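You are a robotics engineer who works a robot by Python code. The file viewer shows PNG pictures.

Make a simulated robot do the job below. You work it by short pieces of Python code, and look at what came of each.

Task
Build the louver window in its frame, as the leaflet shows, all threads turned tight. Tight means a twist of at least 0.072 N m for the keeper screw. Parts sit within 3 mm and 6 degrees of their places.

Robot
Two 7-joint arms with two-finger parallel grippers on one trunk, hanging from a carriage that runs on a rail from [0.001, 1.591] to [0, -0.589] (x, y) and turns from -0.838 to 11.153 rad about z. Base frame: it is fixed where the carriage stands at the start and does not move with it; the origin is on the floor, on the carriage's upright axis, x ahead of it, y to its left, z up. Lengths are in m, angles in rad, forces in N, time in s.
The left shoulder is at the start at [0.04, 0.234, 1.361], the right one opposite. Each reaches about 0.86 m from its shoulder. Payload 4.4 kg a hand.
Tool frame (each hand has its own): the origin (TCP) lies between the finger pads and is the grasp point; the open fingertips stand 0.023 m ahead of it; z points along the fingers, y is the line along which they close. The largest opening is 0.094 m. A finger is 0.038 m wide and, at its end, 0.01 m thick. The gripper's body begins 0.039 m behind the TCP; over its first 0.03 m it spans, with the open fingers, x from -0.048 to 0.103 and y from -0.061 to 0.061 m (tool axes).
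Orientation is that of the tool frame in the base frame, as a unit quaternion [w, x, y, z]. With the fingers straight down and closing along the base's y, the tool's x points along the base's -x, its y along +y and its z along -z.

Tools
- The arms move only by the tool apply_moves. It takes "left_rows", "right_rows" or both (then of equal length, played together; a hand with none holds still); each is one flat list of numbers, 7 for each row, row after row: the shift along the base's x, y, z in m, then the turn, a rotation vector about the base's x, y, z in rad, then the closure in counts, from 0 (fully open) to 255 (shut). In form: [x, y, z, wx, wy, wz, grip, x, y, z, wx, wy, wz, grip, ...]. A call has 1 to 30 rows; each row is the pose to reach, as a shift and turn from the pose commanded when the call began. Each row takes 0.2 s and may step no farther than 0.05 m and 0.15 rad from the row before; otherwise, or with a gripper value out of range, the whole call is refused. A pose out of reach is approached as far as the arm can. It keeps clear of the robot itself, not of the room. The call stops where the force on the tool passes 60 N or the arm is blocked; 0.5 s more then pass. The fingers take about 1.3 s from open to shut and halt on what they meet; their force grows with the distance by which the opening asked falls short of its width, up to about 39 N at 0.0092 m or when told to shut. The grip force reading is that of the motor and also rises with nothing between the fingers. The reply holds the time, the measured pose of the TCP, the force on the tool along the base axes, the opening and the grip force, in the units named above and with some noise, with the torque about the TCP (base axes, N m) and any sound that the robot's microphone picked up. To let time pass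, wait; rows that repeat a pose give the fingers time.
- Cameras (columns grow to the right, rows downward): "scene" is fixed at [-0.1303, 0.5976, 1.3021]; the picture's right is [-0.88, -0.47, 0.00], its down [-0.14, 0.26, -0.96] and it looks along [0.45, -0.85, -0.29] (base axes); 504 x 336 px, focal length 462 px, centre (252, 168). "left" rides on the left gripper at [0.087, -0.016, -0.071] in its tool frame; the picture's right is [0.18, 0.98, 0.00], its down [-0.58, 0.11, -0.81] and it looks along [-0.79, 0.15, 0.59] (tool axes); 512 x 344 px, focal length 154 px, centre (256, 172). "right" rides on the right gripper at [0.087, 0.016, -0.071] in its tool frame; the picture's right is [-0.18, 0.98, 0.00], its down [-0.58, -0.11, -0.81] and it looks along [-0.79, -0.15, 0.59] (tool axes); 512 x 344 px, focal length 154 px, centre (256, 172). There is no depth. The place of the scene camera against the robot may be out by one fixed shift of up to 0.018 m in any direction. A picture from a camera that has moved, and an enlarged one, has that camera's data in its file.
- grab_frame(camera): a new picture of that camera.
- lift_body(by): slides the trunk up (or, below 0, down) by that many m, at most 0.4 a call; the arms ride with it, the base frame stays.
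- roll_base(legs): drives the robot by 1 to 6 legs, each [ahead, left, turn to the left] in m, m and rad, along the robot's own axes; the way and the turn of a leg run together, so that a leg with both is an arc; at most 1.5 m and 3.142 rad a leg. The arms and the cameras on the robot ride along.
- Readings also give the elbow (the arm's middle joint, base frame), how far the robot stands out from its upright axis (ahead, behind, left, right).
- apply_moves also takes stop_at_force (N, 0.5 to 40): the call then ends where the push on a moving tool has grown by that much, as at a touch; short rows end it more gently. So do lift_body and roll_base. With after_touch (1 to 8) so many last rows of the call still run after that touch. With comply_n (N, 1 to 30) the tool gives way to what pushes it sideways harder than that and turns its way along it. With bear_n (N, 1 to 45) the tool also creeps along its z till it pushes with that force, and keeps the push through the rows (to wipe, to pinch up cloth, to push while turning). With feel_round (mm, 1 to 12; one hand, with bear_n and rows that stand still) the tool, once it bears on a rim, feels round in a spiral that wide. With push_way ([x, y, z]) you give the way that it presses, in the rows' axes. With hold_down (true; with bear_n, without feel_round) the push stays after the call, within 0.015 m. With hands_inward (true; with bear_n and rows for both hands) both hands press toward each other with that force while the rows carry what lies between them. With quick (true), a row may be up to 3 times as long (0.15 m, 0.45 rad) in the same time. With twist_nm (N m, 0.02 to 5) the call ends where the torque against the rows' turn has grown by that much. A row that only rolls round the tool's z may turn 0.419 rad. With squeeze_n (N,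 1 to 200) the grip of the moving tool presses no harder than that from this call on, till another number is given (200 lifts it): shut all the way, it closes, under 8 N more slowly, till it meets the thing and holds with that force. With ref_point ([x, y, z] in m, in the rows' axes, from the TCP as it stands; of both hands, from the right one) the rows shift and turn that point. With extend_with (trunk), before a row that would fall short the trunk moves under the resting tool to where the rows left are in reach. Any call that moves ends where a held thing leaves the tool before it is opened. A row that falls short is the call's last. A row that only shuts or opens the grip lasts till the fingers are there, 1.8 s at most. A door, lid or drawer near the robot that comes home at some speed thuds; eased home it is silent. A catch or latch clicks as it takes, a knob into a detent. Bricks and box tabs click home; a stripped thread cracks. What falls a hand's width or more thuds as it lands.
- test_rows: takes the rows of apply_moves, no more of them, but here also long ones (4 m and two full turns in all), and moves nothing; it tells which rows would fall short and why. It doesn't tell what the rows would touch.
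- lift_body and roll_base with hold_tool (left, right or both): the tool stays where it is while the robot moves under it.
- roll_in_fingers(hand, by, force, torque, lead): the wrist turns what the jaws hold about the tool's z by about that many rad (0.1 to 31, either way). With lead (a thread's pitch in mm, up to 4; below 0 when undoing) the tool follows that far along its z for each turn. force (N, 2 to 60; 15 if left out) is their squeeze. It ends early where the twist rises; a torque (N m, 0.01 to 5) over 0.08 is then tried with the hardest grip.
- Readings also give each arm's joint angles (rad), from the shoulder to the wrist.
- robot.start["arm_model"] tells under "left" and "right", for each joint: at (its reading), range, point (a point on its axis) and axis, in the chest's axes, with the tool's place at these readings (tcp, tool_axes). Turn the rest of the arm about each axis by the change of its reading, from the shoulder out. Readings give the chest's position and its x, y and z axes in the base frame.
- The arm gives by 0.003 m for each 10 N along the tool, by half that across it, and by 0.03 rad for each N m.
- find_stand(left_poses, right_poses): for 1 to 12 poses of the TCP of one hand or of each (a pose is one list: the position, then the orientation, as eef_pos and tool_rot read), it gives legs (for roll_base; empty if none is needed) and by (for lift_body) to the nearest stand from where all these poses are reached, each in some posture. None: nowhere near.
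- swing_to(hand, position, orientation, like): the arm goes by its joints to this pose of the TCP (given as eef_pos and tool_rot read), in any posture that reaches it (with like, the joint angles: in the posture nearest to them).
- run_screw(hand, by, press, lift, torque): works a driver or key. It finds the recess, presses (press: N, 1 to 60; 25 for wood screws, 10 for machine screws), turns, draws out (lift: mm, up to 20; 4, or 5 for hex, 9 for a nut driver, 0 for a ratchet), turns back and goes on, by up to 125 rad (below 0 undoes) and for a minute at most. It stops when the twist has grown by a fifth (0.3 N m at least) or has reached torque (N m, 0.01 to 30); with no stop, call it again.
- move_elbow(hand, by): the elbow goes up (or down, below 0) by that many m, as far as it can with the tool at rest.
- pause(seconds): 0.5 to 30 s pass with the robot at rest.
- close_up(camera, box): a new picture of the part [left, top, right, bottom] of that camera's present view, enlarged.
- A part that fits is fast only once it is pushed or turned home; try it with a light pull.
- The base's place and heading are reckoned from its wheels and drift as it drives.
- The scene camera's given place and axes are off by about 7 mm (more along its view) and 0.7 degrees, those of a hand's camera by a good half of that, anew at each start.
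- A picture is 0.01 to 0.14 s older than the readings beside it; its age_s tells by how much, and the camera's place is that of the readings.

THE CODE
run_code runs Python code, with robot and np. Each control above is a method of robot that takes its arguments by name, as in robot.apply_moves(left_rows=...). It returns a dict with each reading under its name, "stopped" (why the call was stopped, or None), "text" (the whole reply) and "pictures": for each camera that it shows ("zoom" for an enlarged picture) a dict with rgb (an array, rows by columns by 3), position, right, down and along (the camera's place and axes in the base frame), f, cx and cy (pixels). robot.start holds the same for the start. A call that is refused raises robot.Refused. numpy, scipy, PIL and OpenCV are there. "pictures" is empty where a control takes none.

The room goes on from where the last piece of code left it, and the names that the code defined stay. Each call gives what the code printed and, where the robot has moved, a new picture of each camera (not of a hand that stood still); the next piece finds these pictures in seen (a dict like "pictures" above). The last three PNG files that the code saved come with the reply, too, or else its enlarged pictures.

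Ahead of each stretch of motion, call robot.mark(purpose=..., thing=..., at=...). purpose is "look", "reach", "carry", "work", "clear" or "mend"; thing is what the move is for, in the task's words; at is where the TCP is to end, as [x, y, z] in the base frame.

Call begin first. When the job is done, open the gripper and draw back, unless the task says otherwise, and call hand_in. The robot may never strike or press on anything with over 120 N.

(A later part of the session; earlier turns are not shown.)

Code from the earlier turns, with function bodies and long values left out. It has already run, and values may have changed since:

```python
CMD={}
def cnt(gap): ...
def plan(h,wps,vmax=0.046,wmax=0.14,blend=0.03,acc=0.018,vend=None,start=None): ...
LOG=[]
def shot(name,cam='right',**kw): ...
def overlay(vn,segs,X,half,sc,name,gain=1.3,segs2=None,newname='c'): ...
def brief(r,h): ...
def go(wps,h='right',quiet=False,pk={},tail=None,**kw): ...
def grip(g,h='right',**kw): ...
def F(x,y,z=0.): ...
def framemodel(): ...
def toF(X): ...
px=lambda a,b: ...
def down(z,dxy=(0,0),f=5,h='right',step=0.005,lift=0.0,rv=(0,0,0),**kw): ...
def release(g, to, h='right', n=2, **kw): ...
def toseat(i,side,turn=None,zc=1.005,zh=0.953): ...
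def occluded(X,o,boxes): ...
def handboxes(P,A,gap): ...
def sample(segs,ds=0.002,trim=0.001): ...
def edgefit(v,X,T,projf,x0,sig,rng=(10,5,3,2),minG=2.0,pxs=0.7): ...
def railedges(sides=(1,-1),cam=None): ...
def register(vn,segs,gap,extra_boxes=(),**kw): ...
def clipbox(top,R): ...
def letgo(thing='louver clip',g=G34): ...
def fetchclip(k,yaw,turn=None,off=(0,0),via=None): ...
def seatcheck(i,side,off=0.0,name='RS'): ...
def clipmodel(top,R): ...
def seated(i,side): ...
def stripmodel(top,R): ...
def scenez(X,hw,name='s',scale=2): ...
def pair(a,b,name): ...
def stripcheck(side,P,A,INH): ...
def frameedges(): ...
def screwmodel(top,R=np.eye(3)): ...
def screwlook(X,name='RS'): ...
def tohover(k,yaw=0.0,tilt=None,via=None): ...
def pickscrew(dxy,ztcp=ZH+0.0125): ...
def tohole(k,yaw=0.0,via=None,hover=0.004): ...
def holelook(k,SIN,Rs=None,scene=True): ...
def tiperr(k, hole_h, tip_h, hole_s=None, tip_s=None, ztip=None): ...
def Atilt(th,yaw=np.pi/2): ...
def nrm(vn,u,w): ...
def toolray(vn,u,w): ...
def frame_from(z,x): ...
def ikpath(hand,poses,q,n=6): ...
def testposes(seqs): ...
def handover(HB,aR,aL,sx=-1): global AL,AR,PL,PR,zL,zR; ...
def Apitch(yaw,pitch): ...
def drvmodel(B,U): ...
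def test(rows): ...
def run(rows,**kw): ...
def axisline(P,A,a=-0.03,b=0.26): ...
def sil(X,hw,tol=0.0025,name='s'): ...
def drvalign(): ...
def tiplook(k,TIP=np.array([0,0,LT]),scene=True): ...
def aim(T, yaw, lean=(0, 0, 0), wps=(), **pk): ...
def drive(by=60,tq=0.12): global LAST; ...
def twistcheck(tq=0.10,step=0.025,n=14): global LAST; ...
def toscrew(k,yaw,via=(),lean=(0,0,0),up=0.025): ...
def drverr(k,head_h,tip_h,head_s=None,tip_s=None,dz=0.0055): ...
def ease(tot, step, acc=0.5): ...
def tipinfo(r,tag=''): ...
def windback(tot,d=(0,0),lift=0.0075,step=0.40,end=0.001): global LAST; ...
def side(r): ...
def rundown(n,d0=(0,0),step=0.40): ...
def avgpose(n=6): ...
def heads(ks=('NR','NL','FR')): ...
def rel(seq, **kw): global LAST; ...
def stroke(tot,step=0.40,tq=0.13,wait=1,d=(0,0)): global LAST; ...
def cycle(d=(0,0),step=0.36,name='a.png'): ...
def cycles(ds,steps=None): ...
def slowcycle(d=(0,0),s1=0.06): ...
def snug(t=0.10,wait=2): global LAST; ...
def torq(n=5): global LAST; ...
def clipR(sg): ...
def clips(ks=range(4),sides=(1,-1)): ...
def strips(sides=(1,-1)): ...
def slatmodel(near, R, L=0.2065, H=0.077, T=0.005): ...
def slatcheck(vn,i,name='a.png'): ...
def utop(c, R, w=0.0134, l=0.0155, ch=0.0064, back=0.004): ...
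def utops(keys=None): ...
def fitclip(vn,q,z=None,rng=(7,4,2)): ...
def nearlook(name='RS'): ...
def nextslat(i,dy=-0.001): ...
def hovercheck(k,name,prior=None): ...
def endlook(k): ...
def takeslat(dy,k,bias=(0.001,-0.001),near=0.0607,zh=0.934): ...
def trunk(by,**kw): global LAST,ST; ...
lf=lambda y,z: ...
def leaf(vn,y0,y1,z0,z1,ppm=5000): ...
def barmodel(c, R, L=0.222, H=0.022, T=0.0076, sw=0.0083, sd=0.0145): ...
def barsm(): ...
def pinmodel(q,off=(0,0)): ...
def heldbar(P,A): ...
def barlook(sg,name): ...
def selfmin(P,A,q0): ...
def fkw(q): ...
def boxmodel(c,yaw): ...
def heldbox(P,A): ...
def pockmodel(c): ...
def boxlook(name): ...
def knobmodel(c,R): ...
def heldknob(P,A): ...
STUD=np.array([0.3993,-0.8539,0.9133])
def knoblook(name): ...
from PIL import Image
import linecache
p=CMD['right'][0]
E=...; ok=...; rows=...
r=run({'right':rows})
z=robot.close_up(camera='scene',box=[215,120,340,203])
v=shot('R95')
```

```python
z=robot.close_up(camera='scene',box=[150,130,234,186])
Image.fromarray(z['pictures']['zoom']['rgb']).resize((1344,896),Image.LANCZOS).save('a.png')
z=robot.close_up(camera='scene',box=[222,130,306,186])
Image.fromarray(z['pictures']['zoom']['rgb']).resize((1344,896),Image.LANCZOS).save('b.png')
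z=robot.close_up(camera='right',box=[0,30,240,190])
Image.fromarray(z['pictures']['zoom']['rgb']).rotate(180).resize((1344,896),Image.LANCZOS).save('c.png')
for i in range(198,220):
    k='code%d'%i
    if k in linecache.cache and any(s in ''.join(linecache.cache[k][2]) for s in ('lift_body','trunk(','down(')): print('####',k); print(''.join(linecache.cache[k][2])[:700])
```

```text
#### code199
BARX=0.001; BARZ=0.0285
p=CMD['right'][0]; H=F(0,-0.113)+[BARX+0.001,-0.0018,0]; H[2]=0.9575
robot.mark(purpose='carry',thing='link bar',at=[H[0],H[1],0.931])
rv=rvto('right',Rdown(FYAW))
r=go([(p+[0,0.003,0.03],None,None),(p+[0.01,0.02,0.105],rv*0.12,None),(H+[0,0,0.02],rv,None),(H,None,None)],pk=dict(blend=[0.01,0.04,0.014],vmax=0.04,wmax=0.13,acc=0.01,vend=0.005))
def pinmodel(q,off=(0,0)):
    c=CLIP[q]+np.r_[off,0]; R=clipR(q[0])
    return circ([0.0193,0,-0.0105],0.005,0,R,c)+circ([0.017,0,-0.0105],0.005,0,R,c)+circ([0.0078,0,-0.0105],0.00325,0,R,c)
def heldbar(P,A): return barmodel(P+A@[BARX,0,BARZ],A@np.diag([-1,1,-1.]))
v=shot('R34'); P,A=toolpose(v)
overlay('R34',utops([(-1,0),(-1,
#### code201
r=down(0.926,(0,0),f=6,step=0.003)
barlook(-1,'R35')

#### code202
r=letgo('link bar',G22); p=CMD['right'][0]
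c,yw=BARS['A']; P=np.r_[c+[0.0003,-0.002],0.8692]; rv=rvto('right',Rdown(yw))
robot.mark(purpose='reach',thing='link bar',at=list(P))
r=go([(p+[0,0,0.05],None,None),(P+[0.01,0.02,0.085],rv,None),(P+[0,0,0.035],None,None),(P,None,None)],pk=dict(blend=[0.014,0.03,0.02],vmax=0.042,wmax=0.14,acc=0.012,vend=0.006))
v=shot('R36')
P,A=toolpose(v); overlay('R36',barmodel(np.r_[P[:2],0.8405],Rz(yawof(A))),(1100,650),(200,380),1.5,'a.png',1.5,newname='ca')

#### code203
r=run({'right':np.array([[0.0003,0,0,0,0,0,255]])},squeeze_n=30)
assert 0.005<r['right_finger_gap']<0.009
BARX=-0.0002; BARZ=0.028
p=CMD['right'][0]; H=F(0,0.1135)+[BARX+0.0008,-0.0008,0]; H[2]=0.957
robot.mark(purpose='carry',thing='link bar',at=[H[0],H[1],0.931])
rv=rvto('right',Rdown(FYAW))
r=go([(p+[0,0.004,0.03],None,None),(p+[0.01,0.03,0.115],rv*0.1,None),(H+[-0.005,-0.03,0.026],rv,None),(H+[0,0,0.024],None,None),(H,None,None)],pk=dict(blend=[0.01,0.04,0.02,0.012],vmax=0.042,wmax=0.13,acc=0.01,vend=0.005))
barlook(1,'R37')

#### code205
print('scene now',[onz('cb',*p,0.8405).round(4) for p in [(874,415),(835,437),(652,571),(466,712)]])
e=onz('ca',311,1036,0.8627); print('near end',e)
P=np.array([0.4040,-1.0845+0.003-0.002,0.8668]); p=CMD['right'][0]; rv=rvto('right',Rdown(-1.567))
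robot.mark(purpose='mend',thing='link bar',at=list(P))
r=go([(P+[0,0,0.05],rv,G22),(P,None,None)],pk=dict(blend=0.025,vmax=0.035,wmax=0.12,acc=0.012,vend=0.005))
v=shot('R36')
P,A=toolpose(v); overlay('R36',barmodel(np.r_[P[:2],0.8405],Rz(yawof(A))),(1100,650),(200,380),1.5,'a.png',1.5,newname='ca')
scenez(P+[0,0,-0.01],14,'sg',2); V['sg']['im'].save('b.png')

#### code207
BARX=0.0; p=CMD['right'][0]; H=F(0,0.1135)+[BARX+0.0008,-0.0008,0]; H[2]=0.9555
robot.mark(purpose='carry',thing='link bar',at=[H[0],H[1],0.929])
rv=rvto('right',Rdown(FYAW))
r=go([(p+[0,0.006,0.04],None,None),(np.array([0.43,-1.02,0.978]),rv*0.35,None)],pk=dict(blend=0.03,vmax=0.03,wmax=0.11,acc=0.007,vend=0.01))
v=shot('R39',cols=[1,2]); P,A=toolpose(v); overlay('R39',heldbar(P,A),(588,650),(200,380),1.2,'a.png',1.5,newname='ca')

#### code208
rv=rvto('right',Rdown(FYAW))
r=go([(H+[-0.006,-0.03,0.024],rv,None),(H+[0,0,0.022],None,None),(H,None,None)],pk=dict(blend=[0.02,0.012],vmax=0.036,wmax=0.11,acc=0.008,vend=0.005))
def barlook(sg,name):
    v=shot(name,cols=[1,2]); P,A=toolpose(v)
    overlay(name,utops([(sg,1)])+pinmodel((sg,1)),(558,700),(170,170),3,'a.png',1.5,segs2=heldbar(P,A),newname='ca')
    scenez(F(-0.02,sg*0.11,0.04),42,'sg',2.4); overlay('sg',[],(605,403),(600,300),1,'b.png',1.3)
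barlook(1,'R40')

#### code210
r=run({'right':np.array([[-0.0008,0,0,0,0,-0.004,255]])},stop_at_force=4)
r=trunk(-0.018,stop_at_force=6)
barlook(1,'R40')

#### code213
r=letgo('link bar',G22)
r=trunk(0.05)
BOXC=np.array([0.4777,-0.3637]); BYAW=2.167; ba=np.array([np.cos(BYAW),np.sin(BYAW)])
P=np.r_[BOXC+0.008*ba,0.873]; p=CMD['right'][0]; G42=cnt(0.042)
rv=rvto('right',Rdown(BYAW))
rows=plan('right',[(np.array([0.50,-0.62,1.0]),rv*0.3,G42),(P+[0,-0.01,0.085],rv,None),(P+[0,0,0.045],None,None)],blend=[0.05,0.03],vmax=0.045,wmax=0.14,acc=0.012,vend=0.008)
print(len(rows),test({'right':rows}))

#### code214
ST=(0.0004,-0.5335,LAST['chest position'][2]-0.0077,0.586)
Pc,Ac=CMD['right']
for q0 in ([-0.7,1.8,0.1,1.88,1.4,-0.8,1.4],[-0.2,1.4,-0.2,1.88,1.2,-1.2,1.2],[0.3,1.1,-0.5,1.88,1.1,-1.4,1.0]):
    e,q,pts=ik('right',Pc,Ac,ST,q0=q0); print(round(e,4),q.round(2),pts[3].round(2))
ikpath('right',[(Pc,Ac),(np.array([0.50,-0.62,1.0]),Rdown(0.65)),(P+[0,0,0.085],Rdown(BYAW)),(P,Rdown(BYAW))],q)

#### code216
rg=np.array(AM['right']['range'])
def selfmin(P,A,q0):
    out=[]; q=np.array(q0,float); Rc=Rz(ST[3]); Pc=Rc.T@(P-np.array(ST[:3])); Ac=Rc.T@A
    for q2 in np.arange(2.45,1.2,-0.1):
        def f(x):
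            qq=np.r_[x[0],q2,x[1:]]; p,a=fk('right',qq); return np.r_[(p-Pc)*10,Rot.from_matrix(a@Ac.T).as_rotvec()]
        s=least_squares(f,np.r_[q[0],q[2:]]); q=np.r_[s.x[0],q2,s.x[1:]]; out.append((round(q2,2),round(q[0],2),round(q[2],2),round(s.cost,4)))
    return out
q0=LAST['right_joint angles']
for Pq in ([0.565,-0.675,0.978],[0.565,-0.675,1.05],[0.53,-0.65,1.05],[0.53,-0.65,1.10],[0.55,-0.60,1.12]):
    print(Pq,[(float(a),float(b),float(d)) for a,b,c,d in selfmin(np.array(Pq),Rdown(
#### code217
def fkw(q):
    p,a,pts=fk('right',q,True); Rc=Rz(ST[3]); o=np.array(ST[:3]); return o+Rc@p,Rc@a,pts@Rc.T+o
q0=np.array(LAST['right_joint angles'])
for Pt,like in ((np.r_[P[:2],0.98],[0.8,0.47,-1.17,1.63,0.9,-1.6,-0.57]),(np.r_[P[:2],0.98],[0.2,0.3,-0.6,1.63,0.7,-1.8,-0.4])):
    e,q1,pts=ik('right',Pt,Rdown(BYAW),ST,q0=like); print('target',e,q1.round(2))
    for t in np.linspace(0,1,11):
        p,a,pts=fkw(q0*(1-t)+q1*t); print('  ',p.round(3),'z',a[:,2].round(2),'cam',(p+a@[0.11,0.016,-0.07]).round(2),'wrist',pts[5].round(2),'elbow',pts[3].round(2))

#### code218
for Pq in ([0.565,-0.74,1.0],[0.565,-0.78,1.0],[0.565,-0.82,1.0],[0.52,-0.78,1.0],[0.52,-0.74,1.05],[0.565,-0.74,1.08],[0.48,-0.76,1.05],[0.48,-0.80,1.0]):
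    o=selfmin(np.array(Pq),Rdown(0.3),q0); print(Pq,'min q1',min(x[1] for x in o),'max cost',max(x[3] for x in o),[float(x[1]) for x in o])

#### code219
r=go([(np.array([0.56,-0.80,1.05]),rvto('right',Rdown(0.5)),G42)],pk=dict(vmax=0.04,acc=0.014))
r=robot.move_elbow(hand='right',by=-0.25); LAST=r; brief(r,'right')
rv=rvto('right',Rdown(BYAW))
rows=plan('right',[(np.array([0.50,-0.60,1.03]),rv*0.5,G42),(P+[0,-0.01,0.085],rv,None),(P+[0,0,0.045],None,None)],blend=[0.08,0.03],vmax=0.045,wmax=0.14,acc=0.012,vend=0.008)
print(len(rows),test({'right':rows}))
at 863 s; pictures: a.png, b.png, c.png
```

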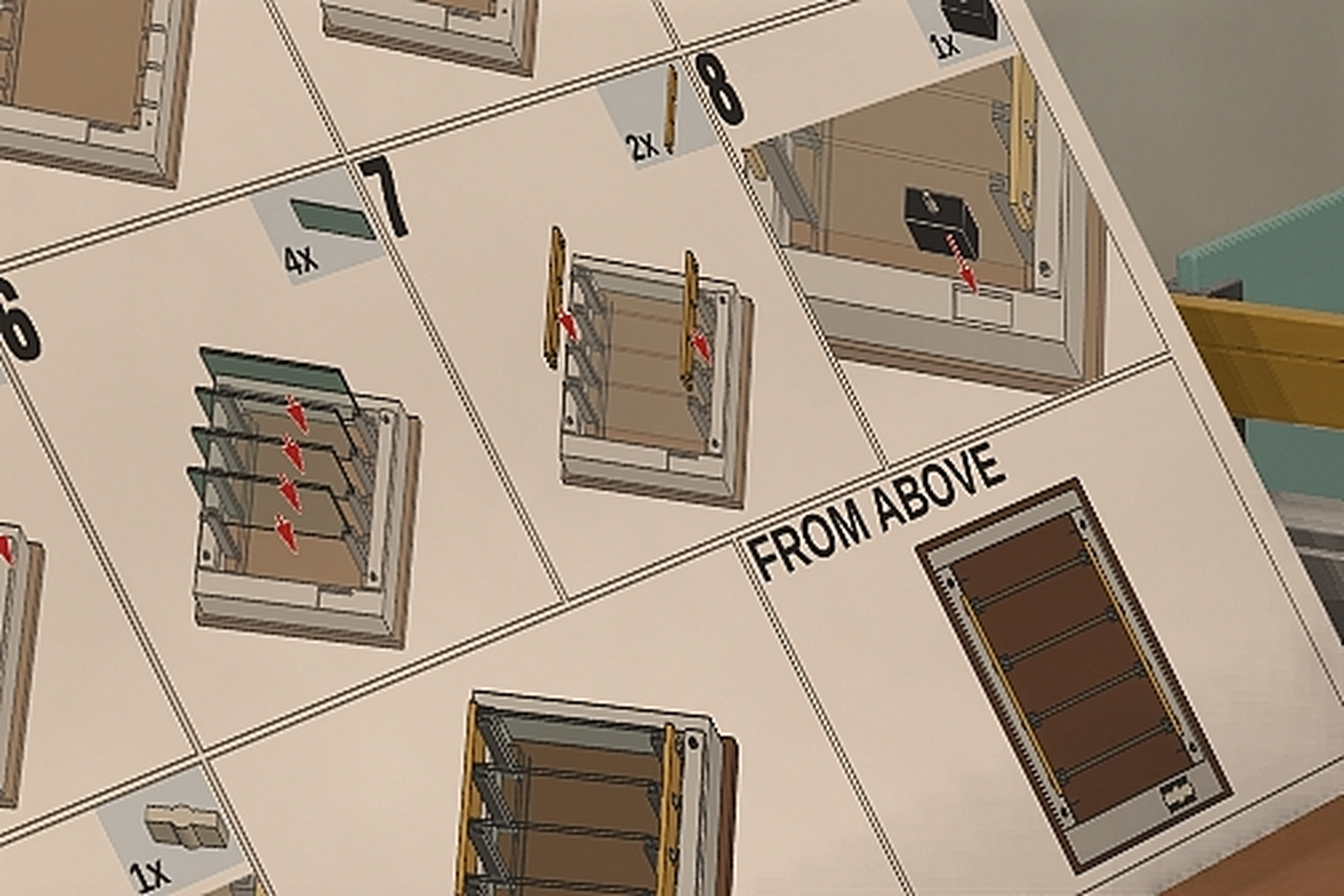

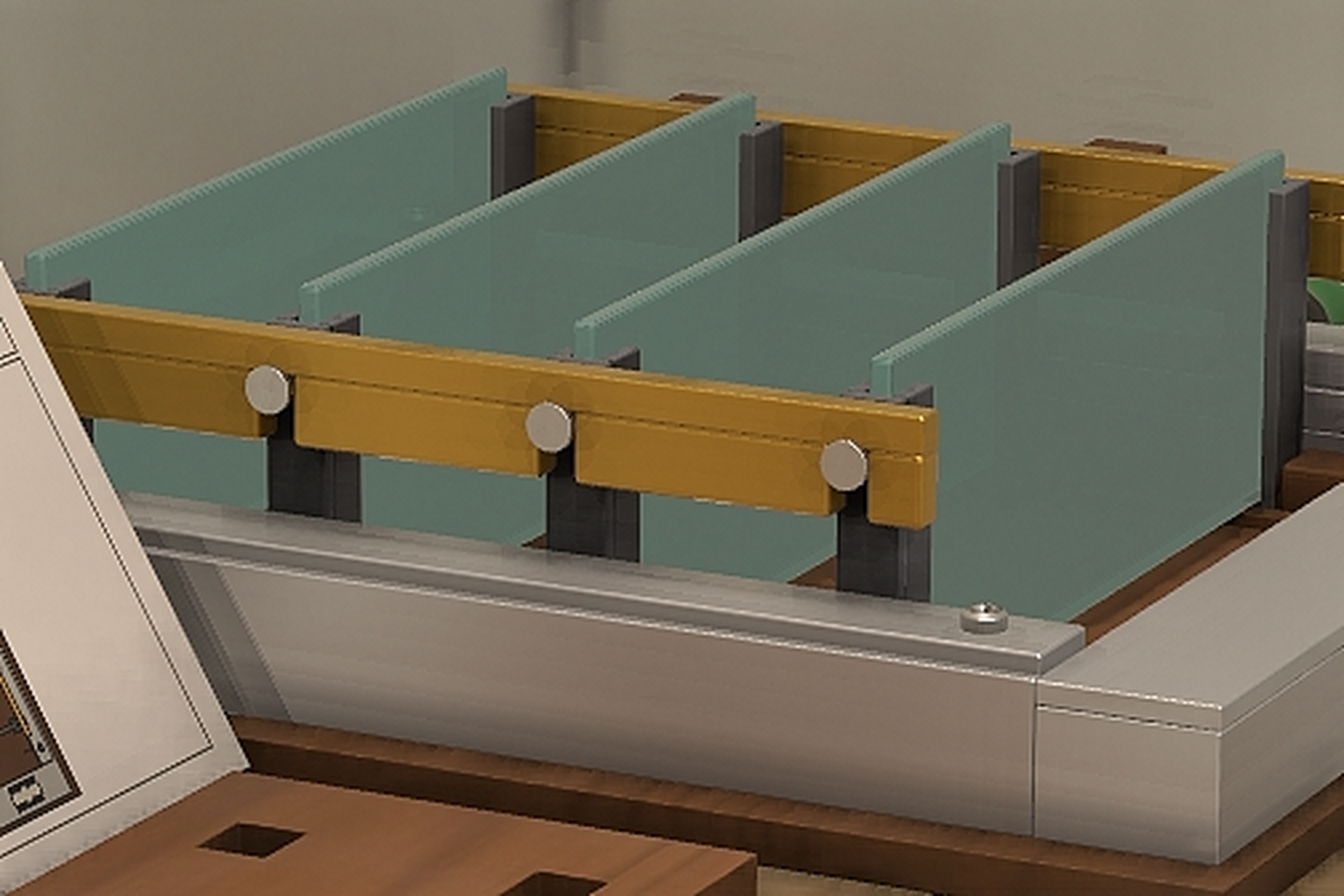

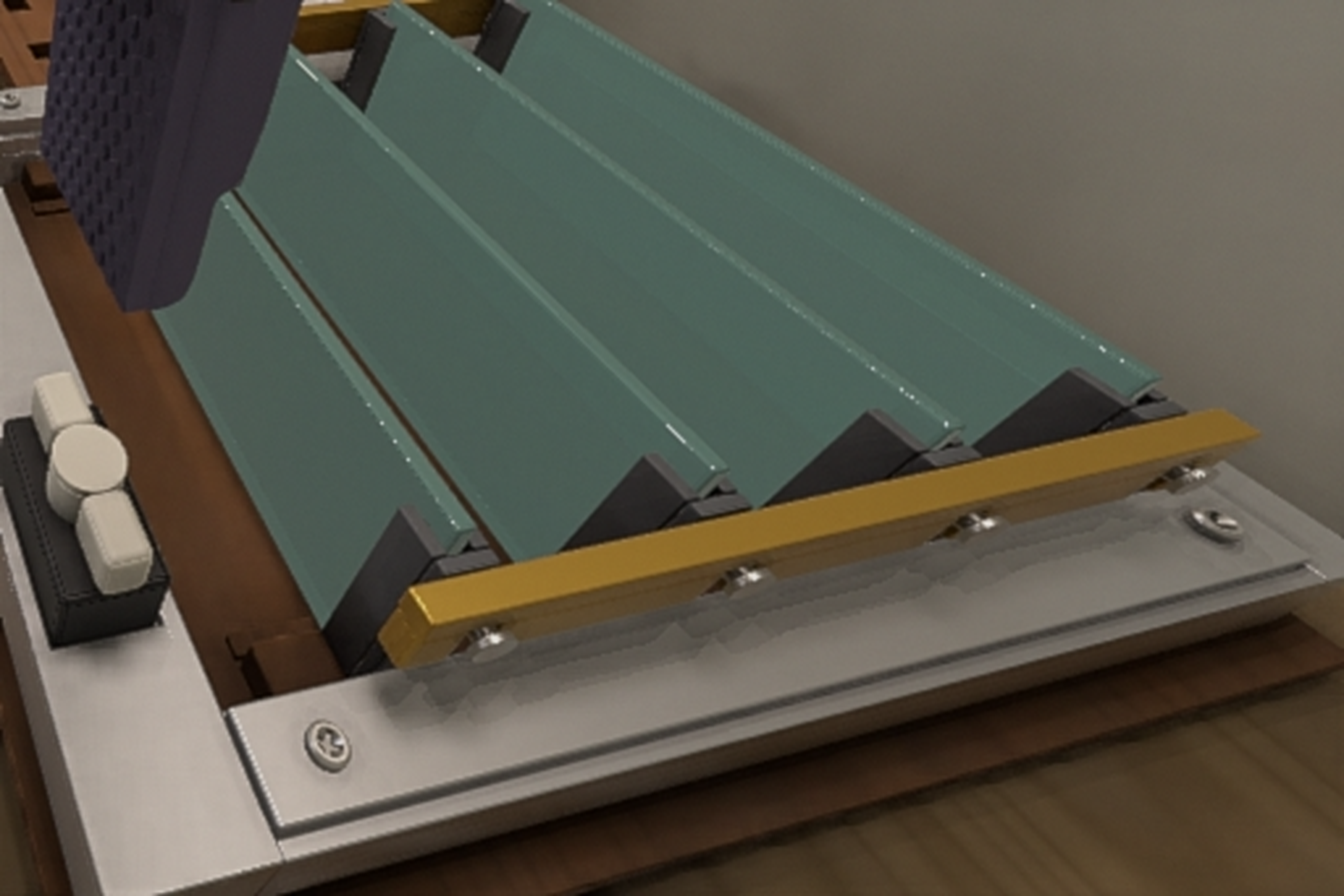

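Request:
hand_in()

```text
Handed in.
```

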